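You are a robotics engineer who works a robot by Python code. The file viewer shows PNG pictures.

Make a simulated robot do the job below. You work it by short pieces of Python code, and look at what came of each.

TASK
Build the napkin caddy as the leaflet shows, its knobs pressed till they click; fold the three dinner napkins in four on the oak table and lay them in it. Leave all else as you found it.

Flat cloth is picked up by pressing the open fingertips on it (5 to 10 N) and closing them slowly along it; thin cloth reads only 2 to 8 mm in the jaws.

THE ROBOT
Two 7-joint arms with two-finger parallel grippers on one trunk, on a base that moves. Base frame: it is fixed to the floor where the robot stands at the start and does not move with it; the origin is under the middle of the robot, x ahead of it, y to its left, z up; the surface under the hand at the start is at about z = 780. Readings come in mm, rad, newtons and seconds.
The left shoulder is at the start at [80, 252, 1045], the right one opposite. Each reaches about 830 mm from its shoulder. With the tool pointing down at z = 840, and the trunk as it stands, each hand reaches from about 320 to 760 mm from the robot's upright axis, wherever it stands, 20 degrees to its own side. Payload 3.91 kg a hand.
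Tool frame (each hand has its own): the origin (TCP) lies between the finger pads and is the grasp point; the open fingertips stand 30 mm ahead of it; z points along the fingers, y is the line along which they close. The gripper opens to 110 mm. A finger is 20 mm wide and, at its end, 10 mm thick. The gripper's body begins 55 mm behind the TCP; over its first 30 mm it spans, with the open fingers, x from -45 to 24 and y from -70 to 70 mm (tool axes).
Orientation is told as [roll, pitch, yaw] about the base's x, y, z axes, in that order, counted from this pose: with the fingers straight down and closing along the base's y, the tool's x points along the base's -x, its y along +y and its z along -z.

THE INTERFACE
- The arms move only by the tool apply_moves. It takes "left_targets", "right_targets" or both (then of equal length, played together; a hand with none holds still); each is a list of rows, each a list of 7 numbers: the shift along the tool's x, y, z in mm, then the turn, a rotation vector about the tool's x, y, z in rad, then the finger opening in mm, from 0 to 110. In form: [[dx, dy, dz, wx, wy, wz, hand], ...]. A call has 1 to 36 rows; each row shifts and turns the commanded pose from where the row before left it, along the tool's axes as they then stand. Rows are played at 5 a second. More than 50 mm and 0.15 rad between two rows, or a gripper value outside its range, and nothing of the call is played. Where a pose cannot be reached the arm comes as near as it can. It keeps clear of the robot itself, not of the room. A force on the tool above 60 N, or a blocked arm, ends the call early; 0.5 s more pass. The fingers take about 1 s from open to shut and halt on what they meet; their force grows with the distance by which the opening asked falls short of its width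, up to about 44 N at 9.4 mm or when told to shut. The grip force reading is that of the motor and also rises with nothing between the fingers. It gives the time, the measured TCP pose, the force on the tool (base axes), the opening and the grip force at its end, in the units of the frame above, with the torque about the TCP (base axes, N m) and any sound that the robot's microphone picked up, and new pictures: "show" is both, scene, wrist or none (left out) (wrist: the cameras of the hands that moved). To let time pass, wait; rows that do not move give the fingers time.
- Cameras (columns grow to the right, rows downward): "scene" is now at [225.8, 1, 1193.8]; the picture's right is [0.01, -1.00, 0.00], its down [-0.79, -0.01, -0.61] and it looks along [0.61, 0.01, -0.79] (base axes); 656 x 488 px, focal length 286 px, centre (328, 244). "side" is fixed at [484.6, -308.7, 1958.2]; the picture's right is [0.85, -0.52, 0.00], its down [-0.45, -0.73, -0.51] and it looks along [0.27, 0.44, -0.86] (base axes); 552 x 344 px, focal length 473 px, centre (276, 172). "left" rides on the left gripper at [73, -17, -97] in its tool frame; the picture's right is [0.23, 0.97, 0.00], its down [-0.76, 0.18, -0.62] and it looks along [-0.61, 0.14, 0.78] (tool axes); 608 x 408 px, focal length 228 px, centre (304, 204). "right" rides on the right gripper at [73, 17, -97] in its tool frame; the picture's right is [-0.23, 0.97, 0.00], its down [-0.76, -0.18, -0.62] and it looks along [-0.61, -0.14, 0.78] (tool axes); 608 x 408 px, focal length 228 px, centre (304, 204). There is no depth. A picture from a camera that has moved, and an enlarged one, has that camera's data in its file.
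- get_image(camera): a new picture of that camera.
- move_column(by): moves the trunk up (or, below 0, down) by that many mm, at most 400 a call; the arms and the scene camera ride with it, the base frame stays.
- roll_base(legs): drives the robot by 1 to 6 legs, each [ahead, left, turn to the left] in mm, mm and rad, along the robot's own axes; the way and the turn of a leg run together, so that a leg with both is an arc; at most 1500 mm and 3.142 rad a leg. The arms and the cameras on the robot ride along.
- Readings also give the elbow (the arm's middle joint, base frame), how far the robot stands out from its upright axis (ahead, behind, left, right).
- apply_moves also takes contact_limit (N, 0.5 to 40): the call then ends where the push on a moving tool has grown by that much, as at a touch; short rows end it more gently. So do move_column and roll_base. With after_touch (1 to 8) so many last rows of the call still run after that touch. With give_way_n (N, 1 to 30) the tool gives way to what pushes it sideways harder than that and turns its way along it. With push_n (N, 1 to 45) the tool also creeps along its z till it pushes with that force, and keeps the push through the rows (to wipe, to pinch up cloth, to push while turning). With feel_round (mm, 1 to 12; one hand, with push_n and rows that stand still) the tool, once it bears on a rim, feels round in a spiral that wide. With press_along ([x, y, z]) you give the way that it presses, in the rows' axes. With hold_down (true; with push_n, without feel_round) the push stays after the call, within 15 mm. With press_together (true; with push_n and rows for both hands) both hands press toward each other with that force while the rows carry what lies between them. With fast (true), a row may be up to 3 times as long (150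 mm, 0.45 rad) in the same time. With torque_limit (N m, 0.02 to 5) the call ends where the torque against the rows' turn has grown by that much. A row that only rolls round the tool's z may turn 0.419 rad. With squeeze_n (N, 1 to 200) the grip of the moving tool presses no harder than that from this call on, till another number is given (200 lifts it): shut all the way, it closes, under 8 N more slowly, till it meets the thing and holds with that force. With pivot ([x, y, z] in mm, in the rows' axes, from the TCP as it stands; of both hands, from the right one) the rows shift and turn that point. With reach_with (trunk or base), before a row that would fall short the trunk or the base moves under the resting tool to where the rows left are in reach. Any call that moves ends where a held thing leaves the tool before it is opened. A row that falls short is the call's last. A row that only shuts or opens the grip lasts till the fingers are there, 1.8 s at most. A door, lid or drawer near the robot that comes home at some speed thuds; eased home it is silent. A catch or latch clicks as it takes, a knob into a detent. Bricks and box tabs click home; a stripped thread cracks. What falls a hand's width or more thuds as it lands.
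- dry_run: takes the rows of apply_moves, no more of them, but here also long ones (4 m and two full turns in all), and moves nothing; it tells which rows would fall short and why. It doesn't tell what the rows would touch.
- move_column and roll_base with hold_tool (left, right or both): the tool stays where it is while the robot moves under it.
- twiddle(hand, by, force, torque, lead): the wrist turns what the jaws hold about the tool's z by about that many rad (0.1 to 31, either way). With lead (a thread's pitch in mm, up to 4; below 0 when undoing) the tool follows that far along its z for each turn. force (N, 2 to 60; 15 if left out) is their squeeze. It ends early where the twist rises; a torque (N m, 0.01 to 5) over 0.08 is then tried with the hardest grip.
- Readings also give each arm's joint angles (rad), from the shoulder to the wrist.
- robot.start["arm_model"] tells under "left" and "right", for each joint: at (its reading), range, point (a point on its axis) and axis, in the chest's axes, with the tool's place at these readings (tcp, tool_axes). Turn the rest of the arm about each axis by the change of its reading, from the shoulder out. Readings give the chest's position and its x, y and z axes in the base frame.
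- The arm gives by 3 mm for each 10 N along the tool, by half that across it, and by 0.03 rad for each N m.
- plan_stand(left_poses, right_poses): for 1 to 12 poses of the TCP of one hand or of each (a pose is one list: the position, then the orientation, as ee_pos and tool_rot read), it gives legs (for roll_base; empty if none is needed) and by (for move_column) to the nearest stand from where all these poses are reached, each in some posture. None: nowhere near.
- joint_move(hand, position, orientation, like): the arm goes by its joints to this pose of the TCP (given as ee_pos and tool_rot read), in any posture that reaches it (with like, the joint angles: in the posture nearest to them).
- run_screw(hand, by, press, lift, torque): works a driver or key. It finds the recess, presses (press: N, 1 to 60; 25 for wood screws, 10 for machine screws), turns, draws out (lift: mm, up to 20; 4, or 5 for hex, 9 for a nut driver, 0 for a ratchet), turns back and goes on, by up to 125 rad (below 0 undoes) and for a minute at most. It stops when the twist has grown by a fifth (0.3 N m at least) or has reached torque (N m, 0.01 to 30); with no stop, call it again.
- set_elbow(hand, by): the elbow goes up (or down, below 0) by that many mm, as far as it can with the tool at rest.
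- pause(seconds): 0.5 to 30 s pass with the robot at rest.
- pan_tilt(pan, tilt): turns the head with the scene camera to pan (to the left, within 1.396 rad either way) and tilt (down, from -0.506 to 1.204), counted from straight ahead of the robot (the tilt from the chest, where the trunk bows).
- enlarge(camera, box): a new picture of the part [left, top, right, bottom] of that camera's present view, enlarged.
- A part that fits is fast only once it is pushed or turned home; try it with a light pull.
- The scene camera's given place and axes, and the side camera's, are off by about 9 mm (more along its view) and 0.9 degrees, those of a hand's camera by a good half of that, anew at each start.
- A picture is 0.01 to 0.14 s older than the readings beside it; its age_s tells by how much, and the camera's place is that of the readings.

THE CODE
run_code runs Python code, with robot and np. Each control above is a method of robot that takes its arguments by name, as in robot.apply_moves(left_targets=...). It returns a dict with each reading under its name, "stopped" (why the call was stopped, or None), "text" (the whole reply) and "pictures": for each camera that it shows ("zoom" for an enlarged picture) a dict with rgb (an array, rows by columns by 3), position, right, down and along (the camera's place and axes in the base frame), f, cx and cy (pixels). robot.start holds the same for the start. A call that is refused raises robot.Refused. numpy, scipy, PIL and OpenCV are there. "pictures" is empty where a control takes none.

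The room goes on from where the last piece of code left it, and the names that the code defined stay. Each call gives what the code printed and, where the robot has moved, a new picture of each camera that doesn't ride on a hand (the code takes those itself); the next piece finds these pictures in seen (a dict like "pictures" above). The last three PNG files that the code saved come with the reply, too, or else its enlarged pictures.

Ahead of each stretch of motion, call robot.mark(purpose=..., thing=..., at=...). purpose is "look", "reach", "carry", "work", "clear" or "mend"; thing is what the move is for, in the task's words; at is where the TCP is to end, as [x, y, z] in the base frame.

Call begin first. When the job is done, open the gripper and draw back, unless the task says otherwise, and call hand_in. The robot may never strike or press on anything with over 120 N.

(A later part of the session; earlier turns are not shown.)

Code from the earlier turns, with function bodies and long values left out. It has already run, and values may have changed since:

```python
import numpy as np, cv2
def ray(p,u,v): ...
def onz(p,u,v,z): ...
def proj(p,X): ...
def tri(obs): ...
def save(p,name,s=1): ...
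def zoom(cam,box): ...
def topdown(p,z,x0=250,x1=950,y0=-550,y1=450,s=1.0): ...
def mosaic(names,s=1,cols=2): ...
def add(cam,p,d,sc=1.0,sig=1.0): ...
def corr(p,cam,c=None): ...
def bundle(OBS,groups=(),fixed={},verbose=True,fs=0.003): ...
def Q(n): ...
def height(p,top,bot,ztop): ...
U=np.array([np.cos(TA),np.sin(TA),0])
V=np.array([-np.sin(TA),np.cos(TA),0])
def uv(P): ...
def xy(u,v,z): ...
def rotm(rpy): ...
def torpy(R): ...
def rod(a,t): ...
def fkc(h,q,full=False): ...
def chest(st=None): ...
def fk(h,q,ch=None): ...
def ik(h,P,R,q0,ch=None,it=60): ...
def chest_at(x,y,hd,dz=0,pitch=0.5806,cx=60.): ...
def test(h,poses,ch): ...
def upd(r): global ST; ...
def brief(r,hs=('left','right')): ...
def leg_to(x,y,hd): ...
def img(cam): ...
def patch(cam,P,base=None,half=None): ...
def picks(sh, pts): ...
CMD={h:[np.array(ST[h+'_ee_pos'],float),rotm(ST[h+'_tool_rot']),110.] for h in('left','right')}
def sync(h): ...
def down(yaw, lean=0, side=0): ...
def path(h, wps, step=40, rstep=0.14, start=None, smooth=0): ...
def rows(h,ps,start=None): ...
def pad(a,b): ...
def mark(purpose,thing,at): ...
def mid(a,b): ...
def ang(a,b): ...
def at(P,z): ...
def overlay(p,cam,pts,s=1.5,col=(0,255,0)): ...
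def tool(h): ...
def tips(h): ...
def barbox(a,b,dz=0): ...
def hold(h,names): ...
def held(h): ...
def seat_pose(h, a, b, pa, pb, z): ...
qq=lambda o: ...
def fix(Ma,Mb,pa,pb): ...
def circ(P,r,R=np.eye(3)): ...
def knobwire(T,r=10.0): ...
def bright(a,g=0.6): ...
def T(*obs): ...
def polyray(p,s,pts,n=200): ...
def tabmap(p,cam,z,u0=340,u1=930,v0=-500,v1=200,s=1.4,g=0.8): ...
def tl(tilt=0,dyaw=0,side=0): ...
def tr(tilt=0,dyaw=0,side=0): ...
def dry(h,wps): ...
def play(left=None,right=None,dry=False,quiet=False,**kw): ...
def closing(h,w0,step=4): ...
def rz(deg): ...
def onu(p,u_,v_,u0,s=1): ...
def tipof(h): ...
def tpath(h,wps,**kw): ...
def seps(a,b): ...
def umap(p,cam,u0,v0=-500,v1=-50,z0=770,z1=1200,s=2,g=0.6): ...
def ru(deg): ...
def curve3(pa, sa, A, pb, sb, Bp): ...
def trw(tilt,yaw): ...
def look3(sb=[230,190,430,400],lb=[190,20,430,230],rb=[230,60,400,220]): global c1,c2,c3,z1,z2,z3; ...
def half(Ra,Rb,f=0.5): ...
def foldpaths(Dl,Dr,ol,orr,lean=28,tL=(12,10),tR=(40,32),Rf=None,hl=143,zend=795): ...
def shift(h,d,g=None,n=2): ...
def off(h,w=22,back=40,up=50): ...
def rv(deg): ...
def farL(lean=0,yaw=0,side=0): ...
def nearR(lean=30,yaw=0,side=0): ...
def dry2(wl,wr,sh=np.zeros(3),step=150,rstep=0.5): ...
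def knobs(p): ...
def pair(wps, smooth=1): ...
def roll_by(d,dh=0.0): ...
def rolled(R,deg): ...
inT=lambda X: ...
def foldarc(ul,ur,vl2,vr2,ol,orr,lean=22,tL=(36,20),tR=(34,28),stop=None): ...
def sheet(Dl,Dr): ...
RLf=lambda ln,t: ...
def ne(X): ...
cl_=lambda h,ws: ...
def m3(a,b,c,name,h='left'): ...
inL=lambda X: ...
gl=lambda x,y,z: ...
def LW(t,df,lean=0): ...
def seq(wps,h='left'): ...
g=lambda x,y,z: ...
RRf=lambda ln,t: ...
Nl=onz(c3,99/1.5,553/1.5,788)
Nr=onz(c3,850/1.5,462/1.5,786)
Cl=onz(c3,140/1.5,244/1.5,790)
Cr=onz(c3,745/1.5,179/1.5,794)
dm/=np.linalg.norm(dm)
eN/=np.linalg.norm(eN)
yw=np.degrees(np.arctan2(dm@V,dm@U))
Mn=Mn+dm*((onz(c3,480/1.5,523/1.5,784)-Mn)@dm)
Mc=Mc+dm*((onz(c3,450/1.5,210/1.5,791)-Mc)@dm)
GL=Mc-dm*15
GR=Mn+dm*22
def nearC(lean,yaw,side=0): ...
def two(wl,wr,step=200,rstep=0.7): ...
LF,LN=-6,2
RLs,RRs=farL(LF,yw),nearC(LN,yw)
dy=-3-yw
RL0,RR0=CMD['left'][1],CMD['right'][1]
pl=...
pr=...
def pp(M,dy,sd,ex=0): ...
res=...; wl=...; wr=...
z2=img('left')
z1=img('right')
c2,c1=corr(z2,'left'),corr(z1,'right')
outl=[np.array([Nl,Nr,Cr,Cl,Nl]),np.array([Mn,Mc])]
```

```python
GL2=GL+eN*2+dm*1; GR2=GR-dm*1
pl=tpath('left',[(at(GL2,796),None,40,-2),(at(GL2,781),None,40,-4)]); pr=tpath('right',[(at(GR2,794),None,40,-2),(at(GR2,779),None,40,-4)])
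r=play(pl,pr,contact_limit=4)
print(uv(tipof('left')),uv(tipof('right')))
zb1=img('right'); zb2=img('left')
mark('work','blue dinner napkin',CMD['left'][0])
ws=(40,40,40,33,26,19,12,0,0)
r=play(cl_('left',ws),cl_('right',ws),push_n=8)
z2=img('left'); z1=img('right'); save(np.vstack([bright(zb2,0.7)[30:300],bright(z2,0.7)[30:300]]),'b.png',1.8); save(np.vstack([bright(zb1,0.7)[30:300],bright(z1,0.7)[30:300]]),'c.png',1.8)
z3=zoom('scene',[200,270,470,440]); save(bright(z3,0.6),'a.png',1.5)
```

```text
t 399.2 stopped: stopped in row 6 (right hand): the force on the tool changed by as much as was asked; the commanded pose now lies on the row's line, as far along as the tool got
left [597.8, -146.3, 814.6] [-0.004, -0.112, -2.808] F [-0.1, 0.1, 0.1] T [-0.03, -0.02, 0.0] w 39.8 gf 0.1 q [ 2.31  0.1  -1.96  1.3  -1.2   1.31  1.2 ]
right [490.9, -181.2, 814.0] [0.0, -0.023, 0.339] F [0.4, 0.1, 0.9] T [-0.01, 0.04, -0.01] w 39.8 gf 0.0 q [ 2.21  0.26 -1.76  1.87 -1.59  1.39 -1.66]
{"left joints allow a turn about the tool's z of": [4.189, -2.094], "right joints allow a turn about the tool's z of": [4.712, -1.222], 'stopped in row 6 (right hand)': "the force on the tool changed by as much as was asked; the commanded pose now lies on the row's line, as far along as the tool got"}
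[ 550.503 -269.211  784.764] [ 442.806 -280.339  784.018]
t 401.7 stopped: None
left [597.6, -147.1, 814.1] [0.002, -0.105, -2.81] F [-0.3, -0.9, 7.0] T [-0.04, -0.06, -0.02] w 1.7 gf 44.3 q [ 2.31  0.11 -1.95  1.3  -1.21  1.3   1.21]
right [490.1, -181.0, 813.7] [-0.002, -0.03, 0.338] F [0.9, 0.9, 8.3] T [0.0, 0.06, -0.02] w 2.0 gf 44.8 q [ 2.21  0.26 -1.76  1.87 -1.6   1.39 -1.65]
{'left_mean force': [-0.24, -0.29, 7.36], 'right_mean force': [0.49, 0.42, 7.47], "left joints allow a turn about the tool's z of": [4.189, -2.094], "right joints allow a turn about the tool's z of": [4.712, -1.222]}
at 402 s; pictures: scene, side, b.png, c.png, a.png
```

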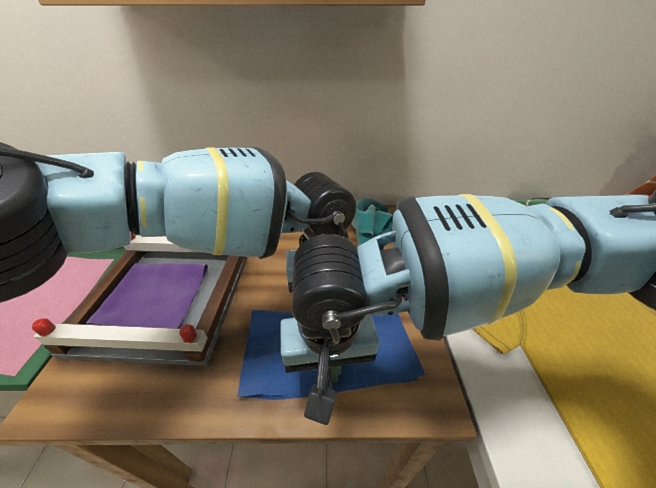

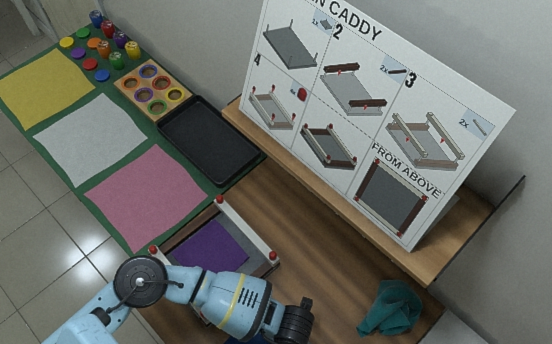

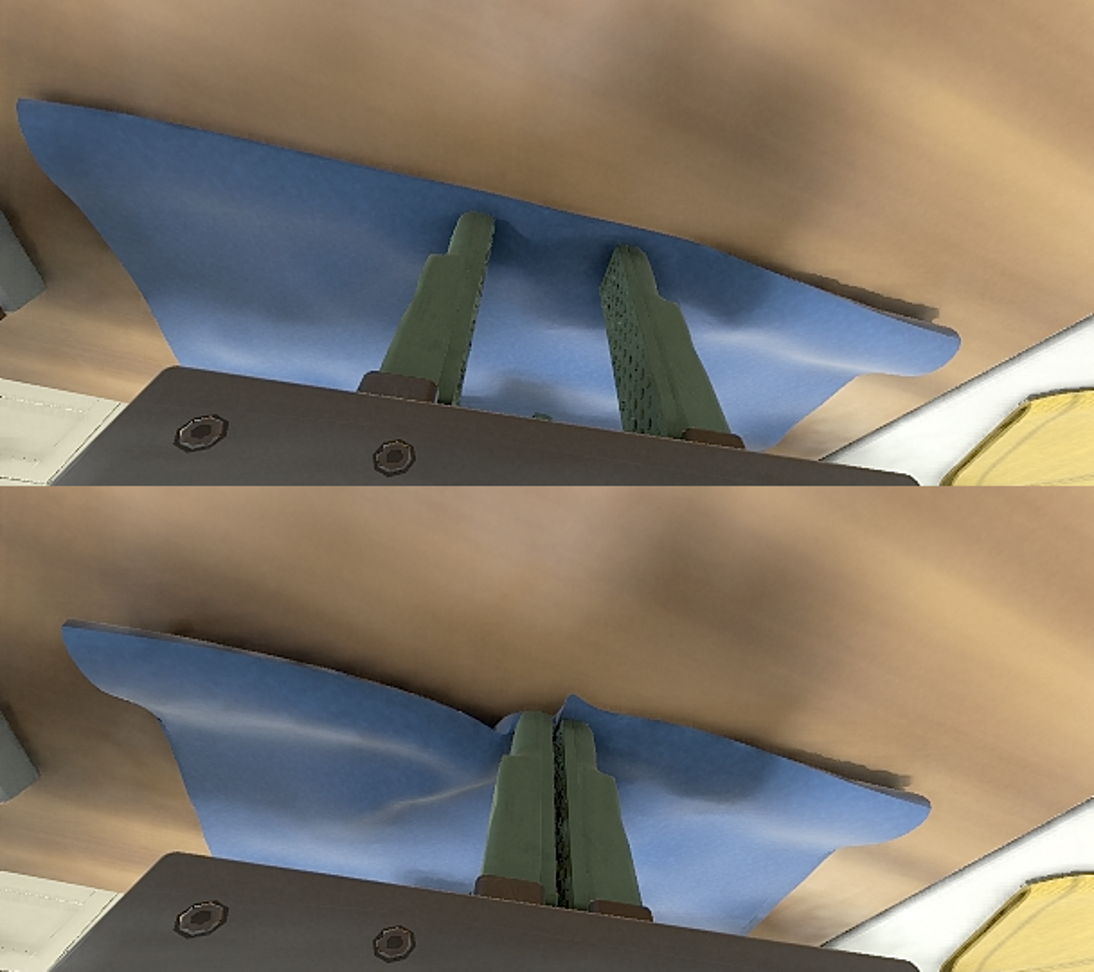

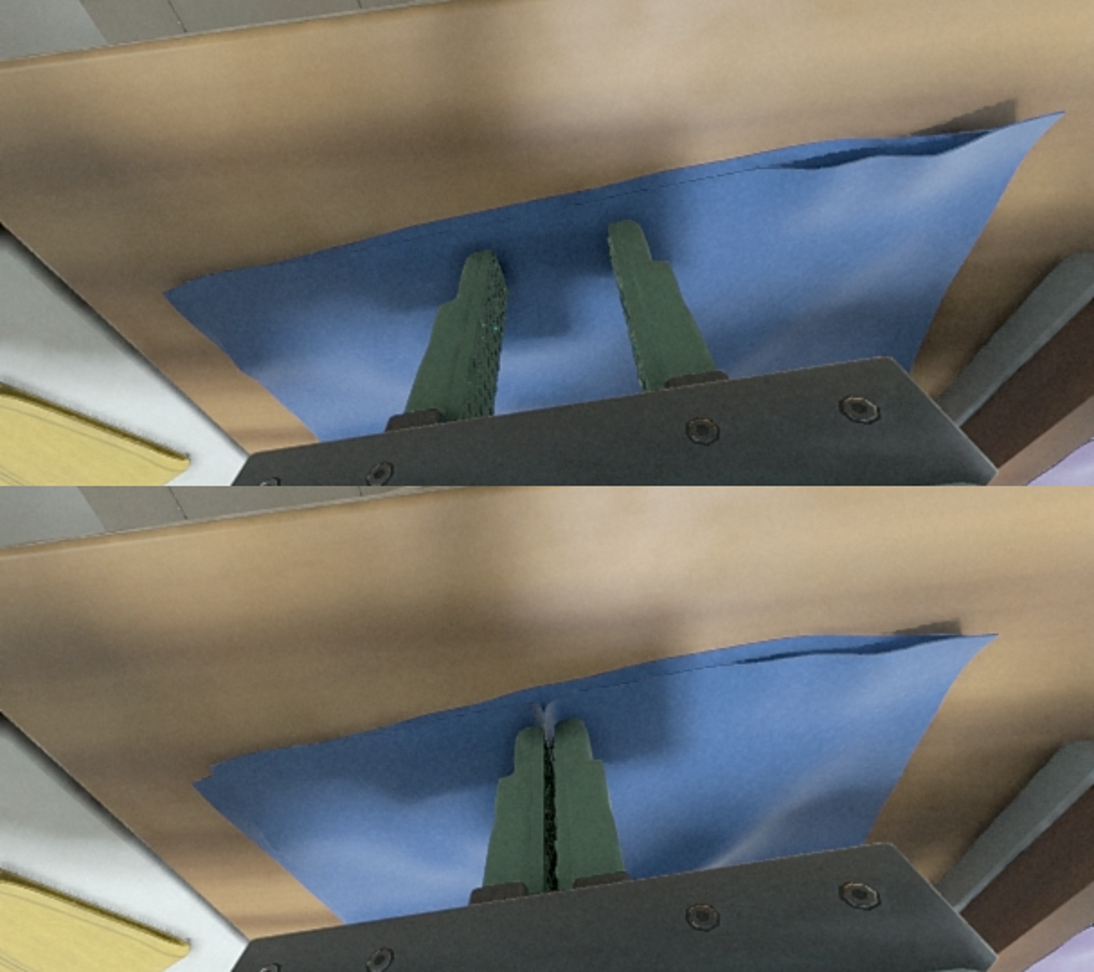

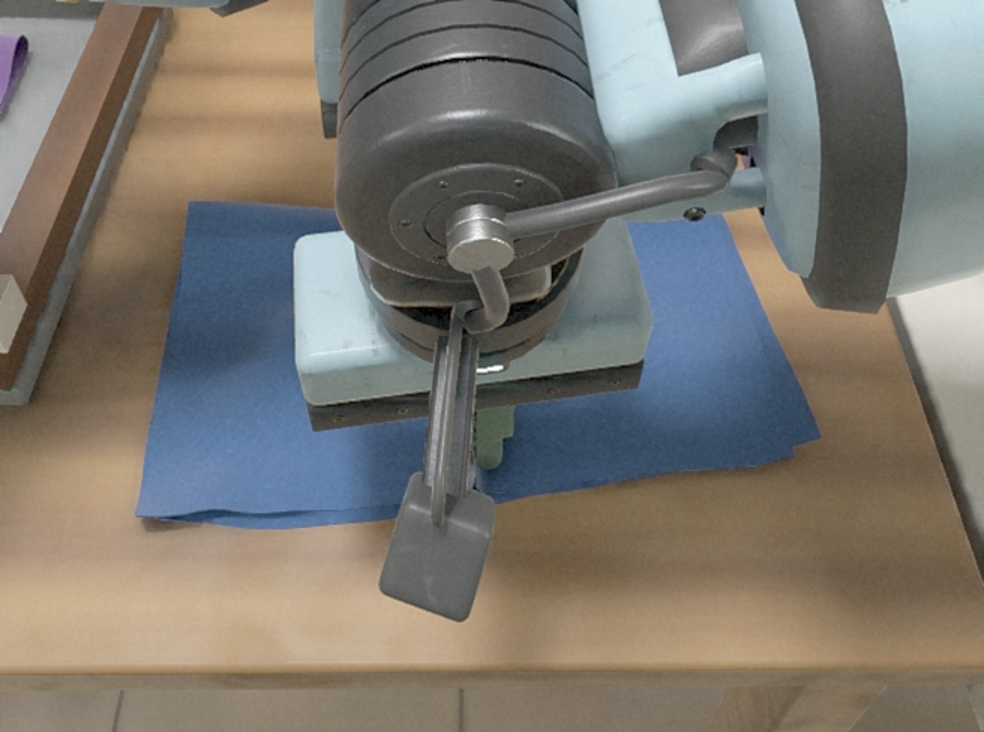

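```python
z1=zoom('right',[255,115,355,182]); save(bright(z1,0.5),'a.png',1.6)
z3=zoom('scene',[305,365,365,410]); save(bright(z3,0.45),'b.png',1.4)
z4=zoom('right',[440,85,570,172]); save(bright(z4,0.6),'c.png',1.4)
```

```text
at 402 s; pictures: a.png, b.png, c.png
```

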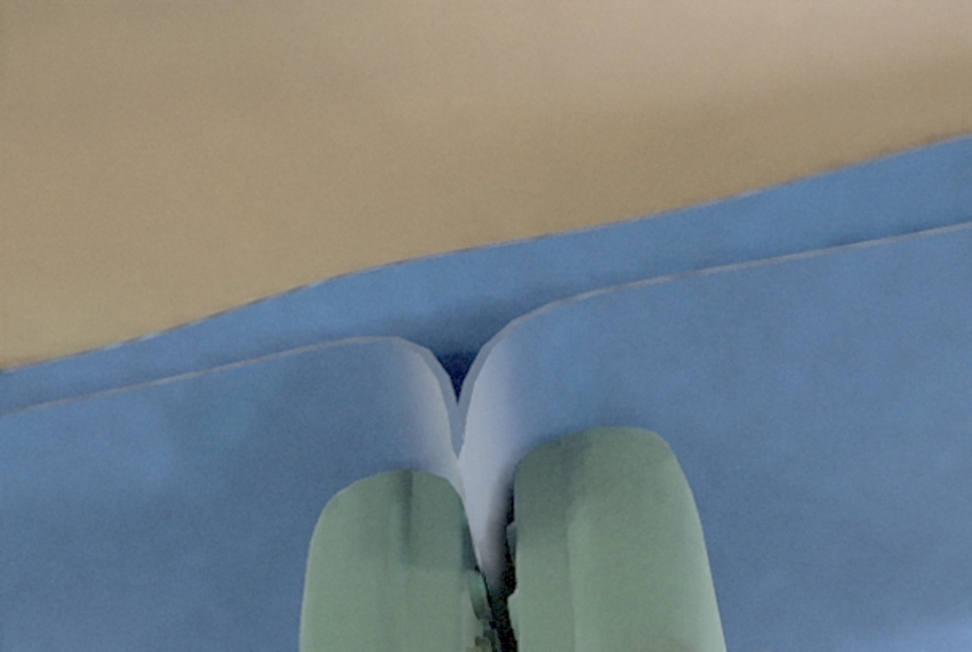

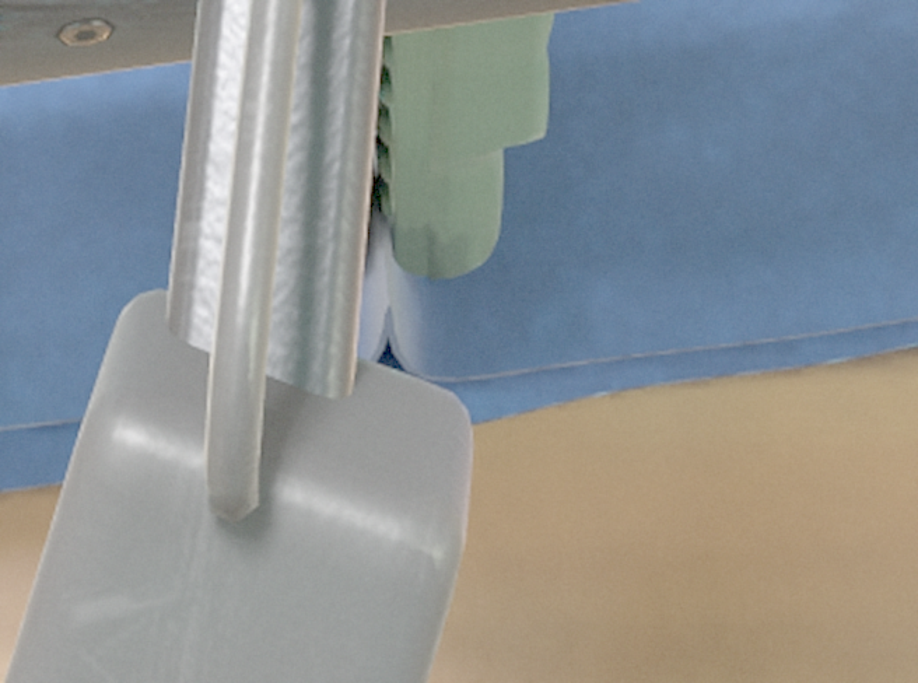

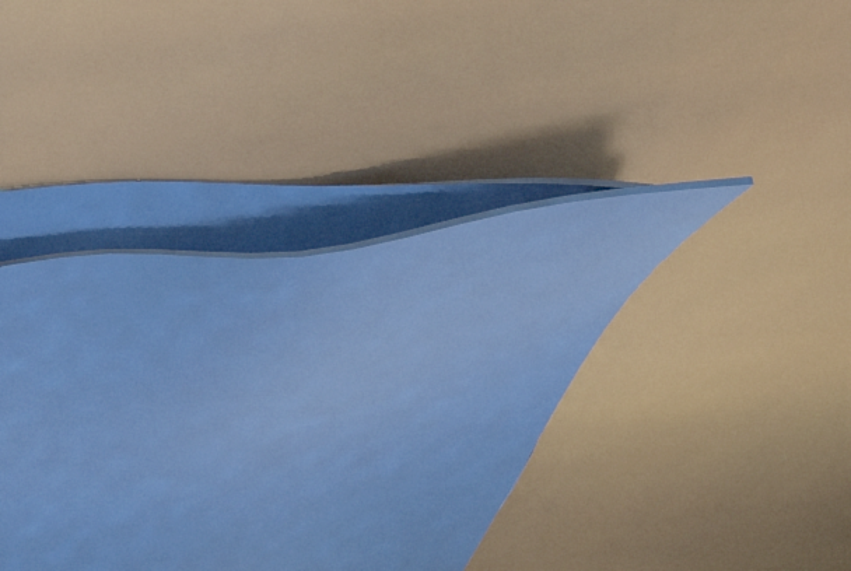

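```python
for h in CMD: CMD[h][1]=tool(h)[1]
m0=(tipof('left')+tipof('right'))/2
pl,pr=pair([(m0+[0,0,34],0,0,3)])
mark('work','blue dinner napkin',pl[-1][0]); r=play(pl,pr)
z1=zoom('right',[120,40,560,260]); save(bright(z1,0.6),'a.png',1.8)
z3=zoom('scene',[220,300,440,440]); save(bright(z3,0.5),'b.png',1.5)
z2=zoom('left',[60,40,540,280]); save(bright(z2,0.6),'c.png',1.6)
```

```text
t 402.7 stopped: None
left [597.1, -146.2, 843.5] [-0.002, -0.108, -2.81] F [-0.1, -0.2, -0.2] T [0.0, 0.01, -0.02] w 1.7 gf 43.8 q [ 2.35  0.12 -1.92  1.31 -1.18  1.35  1.21]
right [490.3, -181.8, 844.2] [-0.005, -0.028, 0.34] F [-0.1, 0.1, -0.2] T [0.0, -0.03, -0.01] w 2.0 gf 44.0 q [ 2.25  0.27 -1.72  1.88 -1.54  1.43 -1.66]
{"left joints allow a turn about the tool's z of": [4.189, -2.094], "right joints allow a turn about the tool's z of": [4.712, -1.222]}
at 403 s; pictures: scene, side, a.png, b.png, c.png
```

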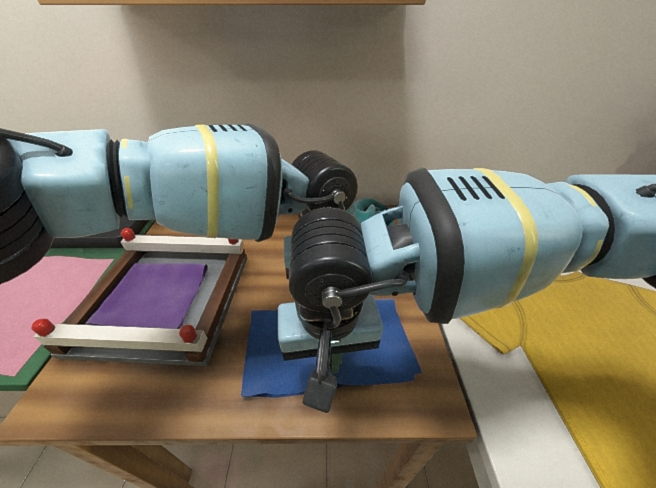

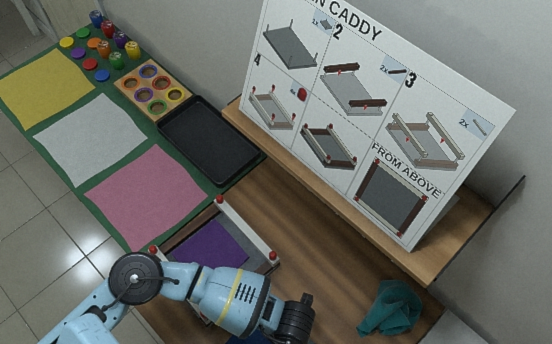

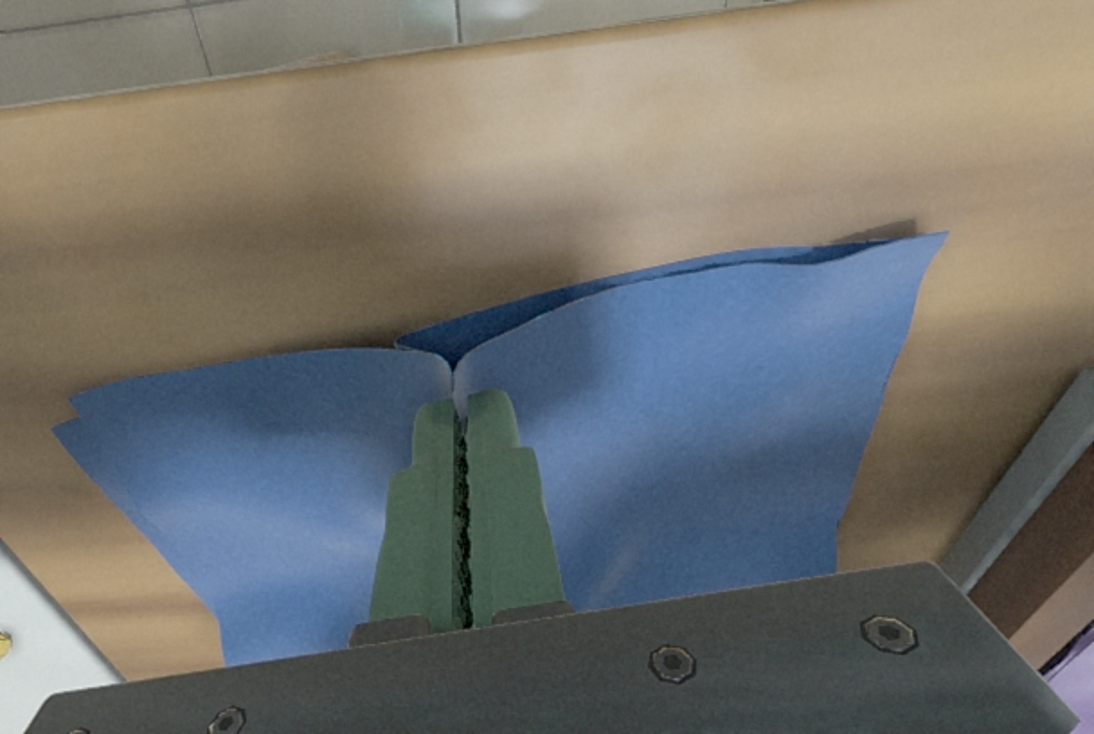

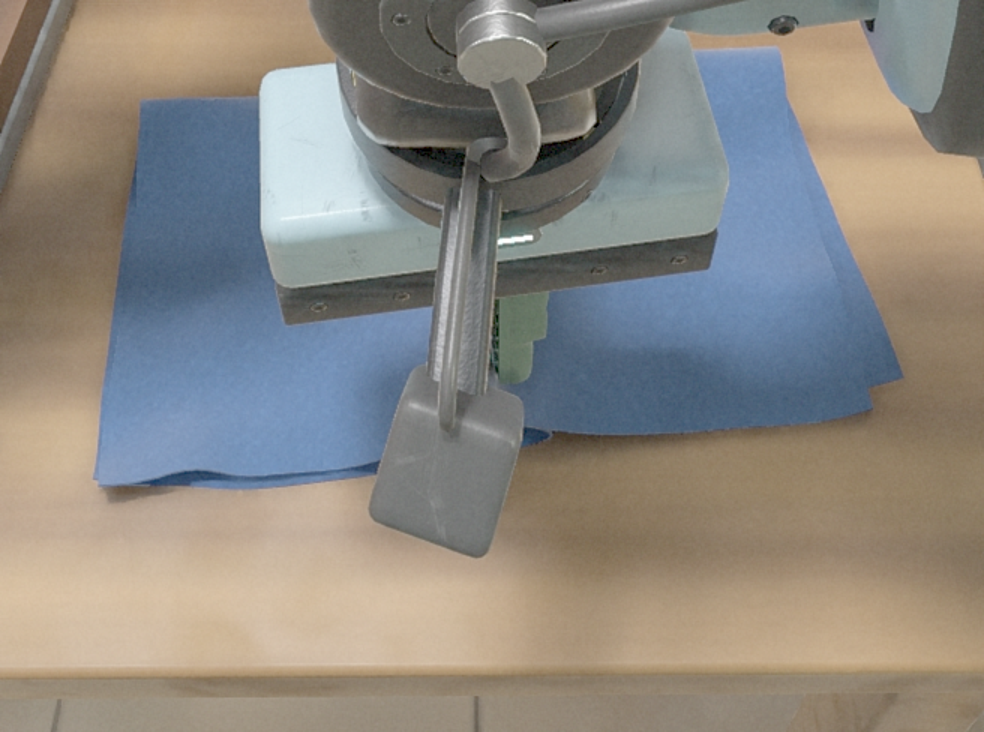

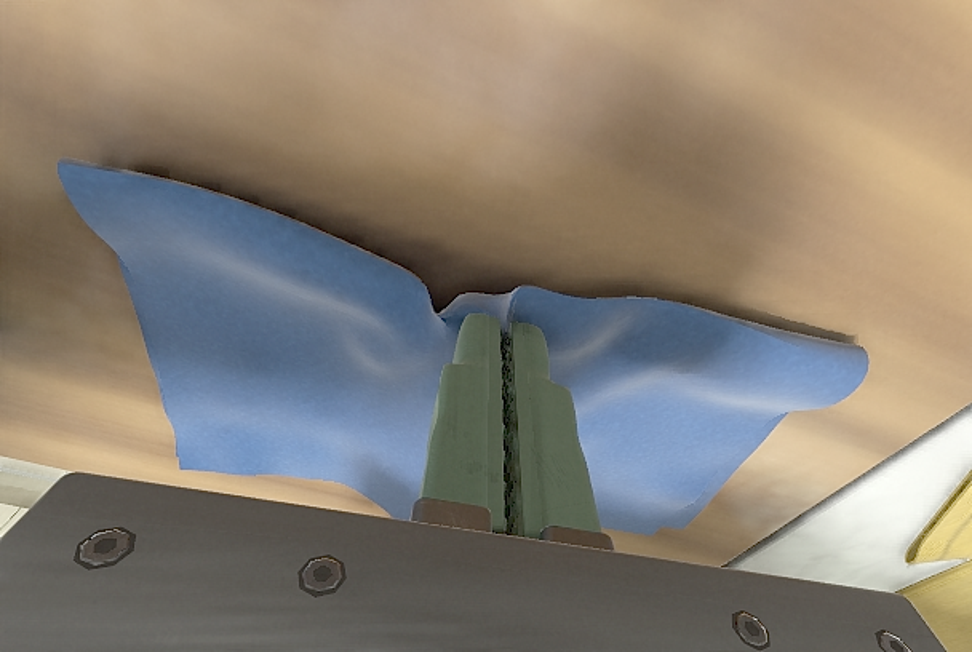

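```python
z1=zoom('right',[240,130,380,224]); c1=corr(z1,'right'); save(bright(z1,0.45),'a.png',1.8)
z3=zoom('scene',[305,360,375,412]); c3=corr(z3,'scene'); save(bright(z3,0.45),'b.png',1.5)
print(uv(tipof('right')),uv(tipof('left')))
```

```text
[ 441.927 -280.044  817.714] [ 550.139 -270.017  818.265]
at 403 s; pictures: a.png, b.png
```

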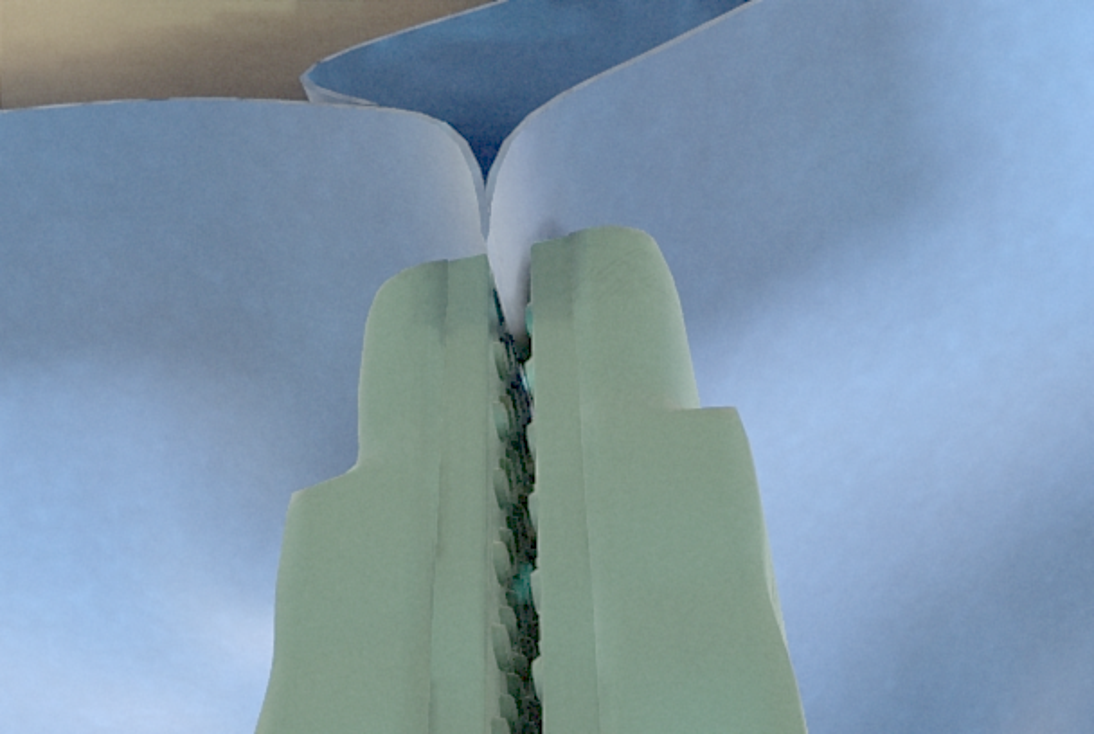

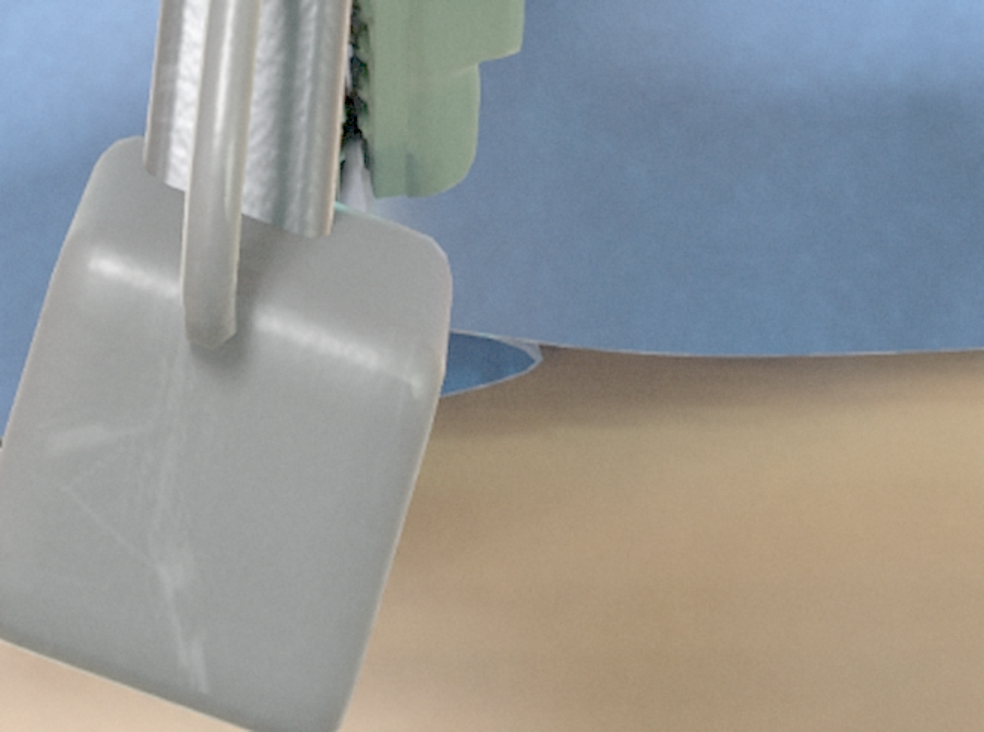

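```python
pl,pr=pair([(m0+[0,0,90]+U*8,0,0,4)])
mark('work','blue dinner napkin',pl[-1][0]); r=play(pl,pr)
z1=zoom('right',[170,40,490,255]); c1=corr(z1,'right'); save(bright(z1,0.5),'a.png',1.8)
z3=zoom('scene',[240,300,420,434]); c3=corr(z3,'scene'); save(bright(z3,0.45),'b.png',1.5)
z2=zoom('left',[120,40,480,280]); save(bright(z2,0.6),'c.png',1.6)
```

```text
t 404.0 stopped: None
left [606.0, -145.2, 899.4] [-0.002, -0.106, -2.81] F [-0.1, 0.0, -0.2] T [-0.02, -0.02, -0.02] w 1.7 gf 43.8 q [ 2.42  0.11 -1.87  1.25 -1.13  1.45  1.18]
right [499.2, -179.7, 900.2] [-0.003, -0.028, 0.333] F [0.2, 0.2, -0.3] T [-0.01, 0.02, 0.0] w 2.0 gf 44.0 q [ 2.33  0.28 -1.63  1.85 -1.44  1.52 -1.7 ]
{"left joints allow a turn about the tool's z of": [4.189, -2.094], "right joints allow a turn about the tool's z of": [5.061, -1.222]}
at 404 s; pictures: scene, side, a.png, b.png, c.png
```

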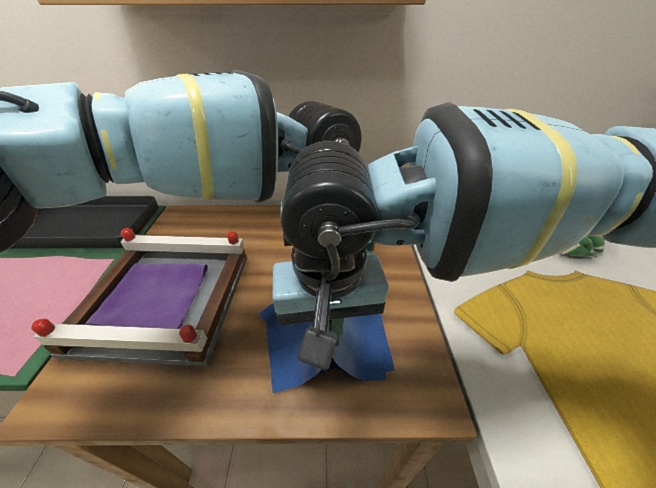

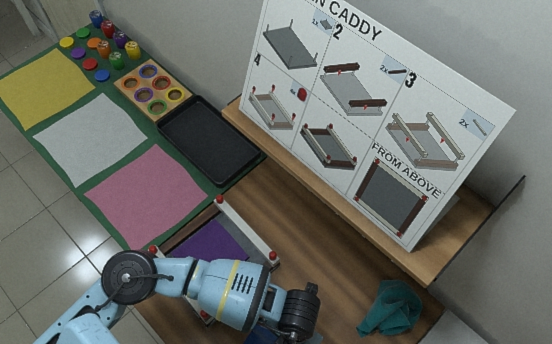

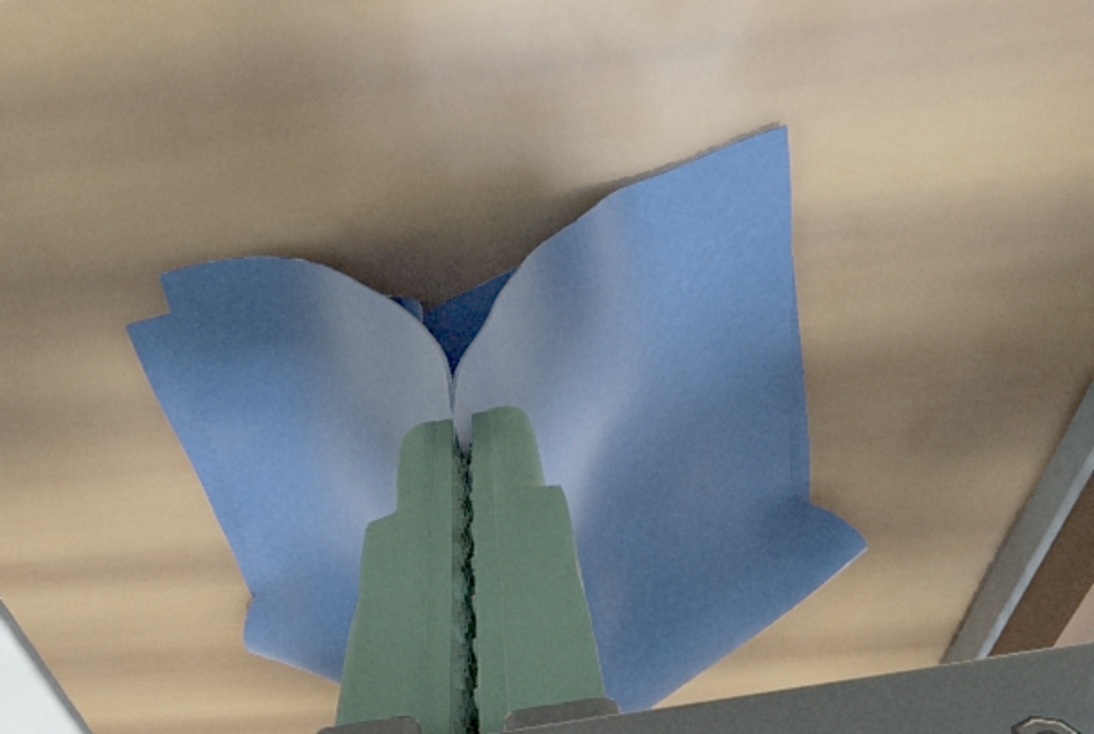

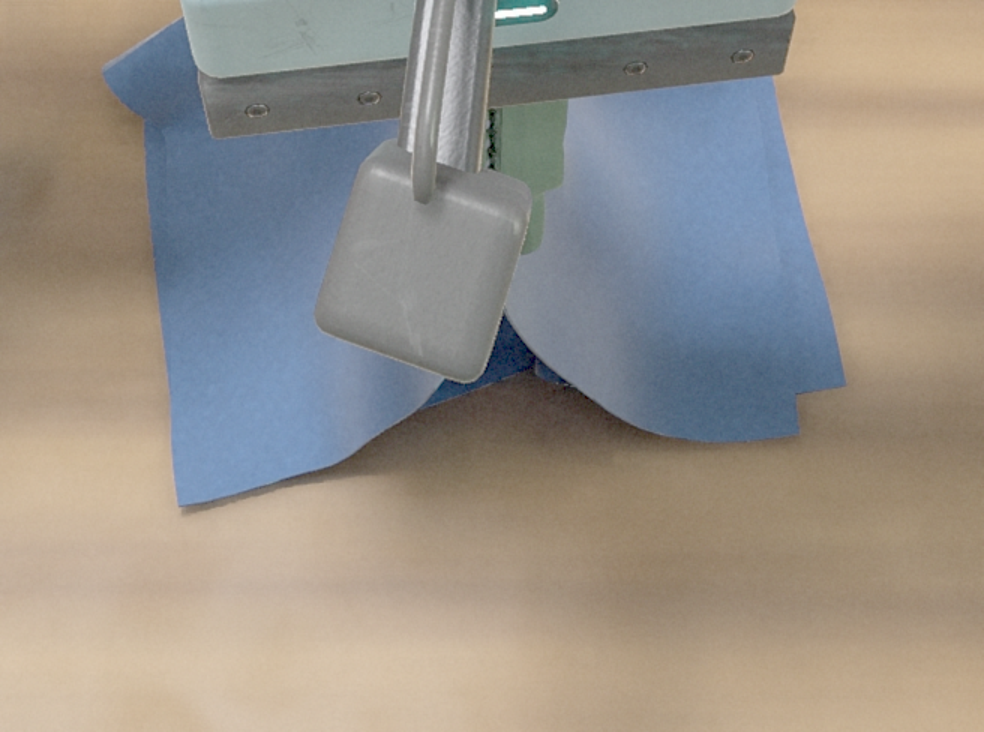

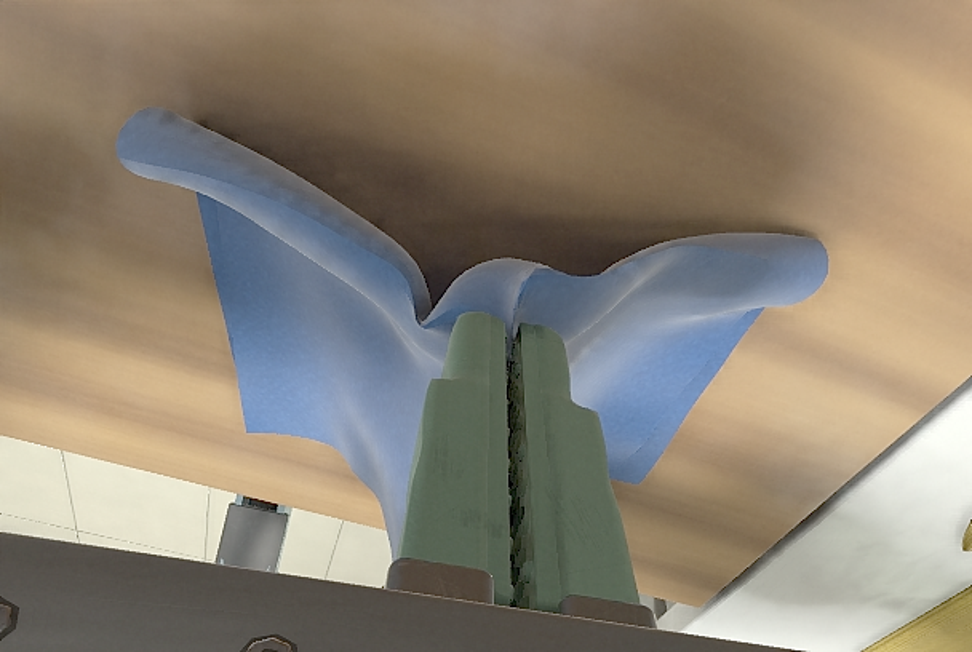

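```python
offs=[]
for a,b in(((787,125),(178,506)),((161,273),(799,435)),((127,327),(847,385))):
    X=onz(c3,b[0]/1.5,b[1]/1.5,786); Y=onz(c1,a[0]/1.8,a[1]/1.8,786); offs.append(X-Y); print(uv(X).round(1),uv(X-Y).round(1))
cs=dict(c1); cs['position']=cs['position']+np.mean(offs,0)
T((cs,1.8,424,316),(c3,1.5,535,368)); T((cs,1.8,512,270),(c3,1.5,425,407)); T((cs,1.8,392,296),(c3,1.5,568,385))
za=zoom('right',[265,110,345,164]); save(bright(za,0.4),'a.png',1.6); zb=zoom('scene',[310,350,355,383]); save(bright(zb,0.4),'b.png',1.4)
print(uv(tipof('right')))
```

```text
[ 420.9 -196.   786. ] [-0.  -1.8  0. ]
[ 438.9 -360.   786. ] [ 0.8 -2.6  0. ]
[ 452.5 -375.3  786. ] [ 0.8 -2.9  0. ]
[ 461.9 -290.7  777.6] [0.8 0.8]
[ 459.3 -261.4  758. ] [2.8 2.8]
[ 451.8 -298.6  787.1] [0.1 0.1]
[ 449.927 -280.044  873.714]
at 404 s; pictures: a.png, b.png
```

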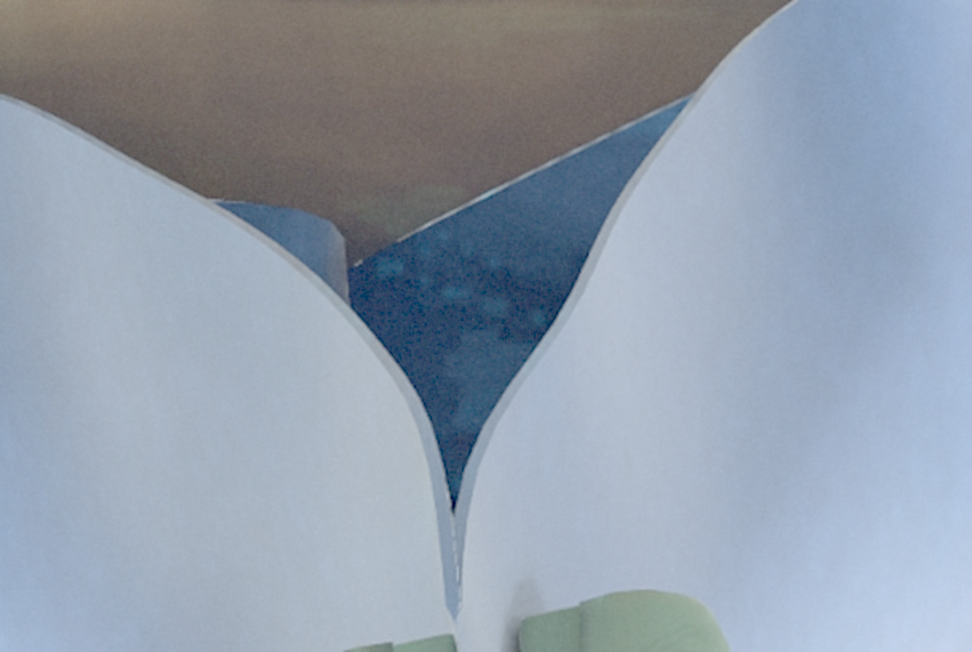

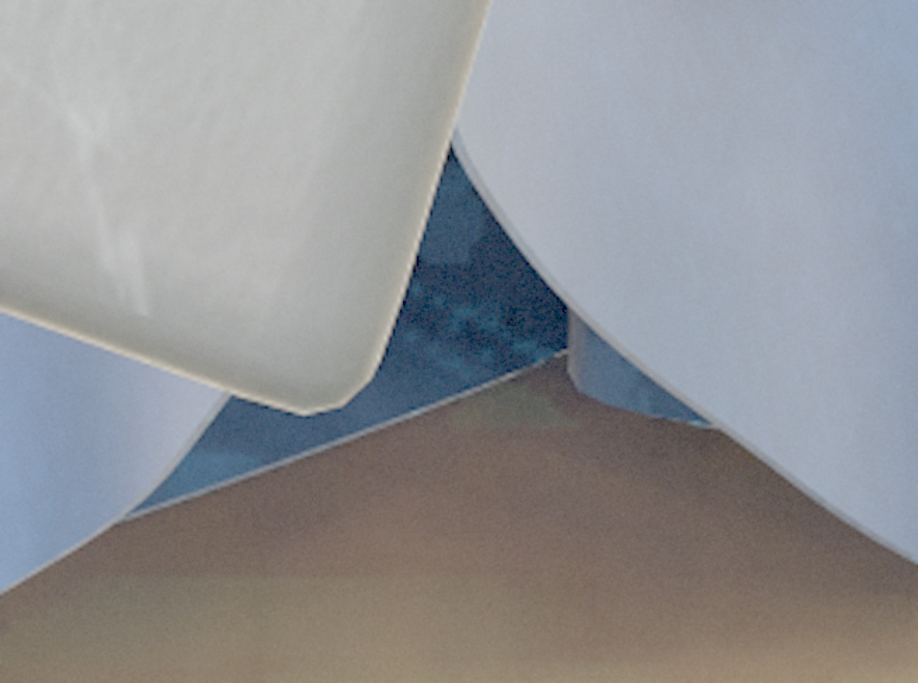

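```python
pl,pr=pair([(m0+[0,0,45]+U*3,0,0,3),(m0+[0,0,10],0,0,3)])
mark('mend','blue dinner napkin',pl[-1][0]); r=play(pl,pr,contact_limit=6)
def near3(rb=[90,40,590,290],lb=[10,40,560,300]):
    global z1,z2,z3,c1,c2,c3
    z1=zoom('right',rb); c1=corr(z1,'right'); save(bright(z1,0.55),'a.png',1.8)
    z3=zoom('scene',[210,280,450,440]); c3=corr(z3,'scene'); save(bright(z3,0.5),'b.png',1.5)
    z2=zoom('left',lb); c2=corr(z2,'left'); save(bright(z2,0.6),'c.png',1.6)
near3()
```

```text
t 407.6 stopped: None
left [597.2, -146.6, 820.0] [-0.002, -0.108, -2.81] F [-0.6, -0.3, 2.4] T [0.0, 0.02, 0.0] w 1.7 gf 43.9 q [ 2.3   0.11 -1.93  1.3  -1.22  1.32  1.21]
right [490.8, -181.6, 819.3] [-0.005, -0.028, 0.331] F [0.1, 0.1, 0.6] T [-0.01, 0.01, 0.02] w 2.0 gf 43.7 q [ 2.21  0.26 -1.75  1.88 -1.59  1.4  -1.64]
{"left joints allow a turn about the tool's z of": [4.189, -2.094], "right joints allow a turn about the tool's z of": [4.538, -1.222]}
at 408 s; pictures: scene, side, a.png, b.png, c.png
```

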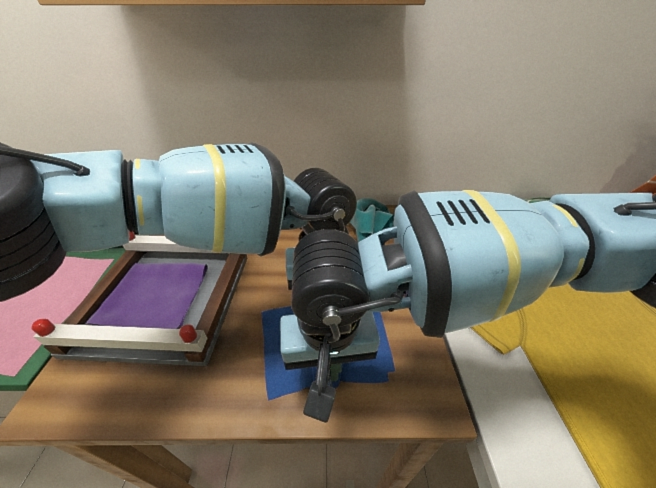

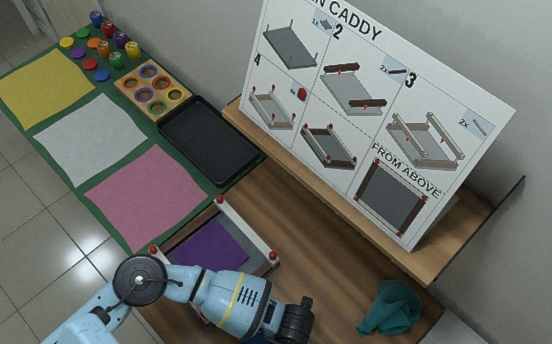

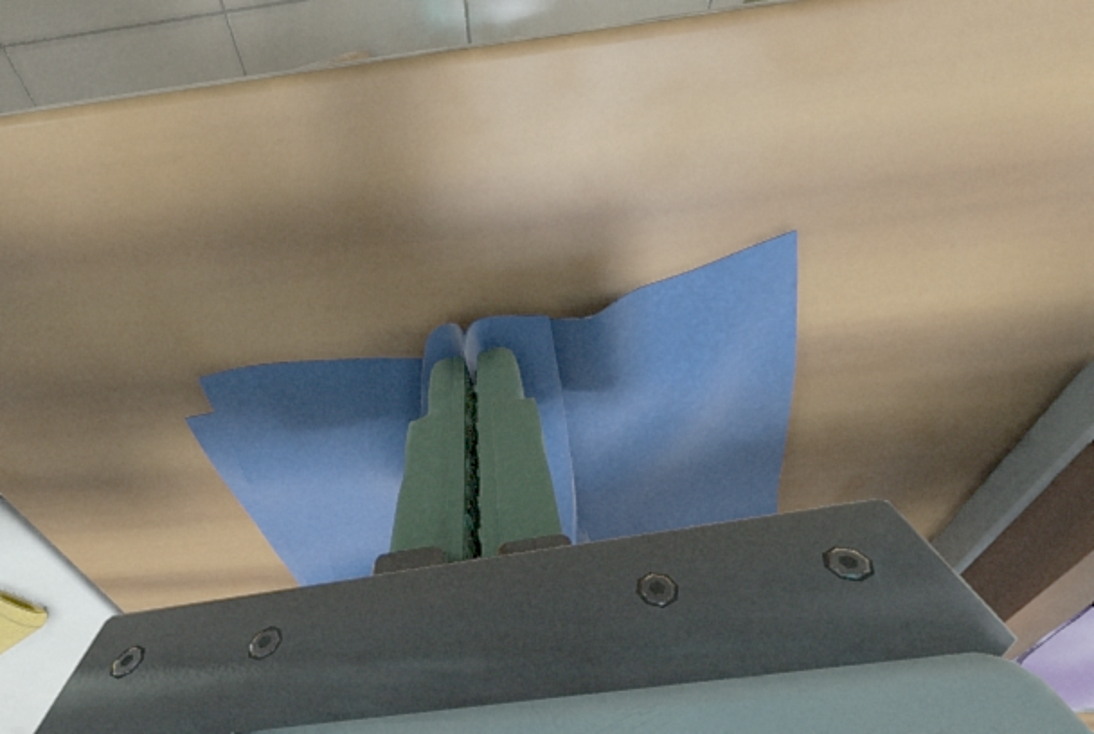

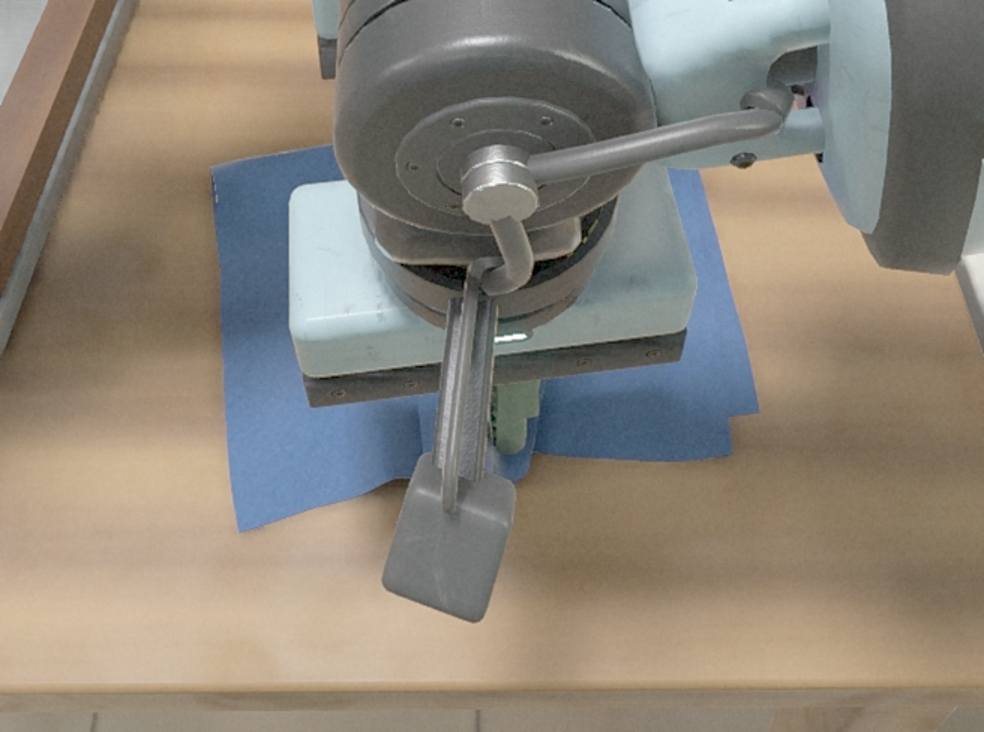

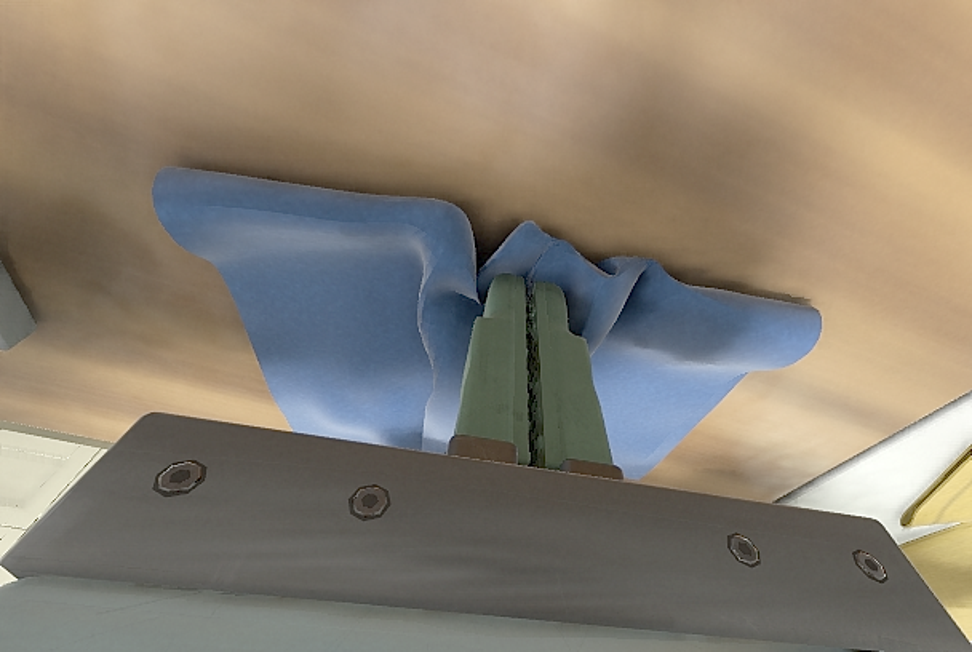

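```python
import inspect
near3()
print(uv(tipof('left')), uv(tipof('right')))
```

```text
[ 550.139 -270.017  794.265] [ 441.927 -280.044  793.714]
at 408 s; pictures: a.png, b.png, c.png
```

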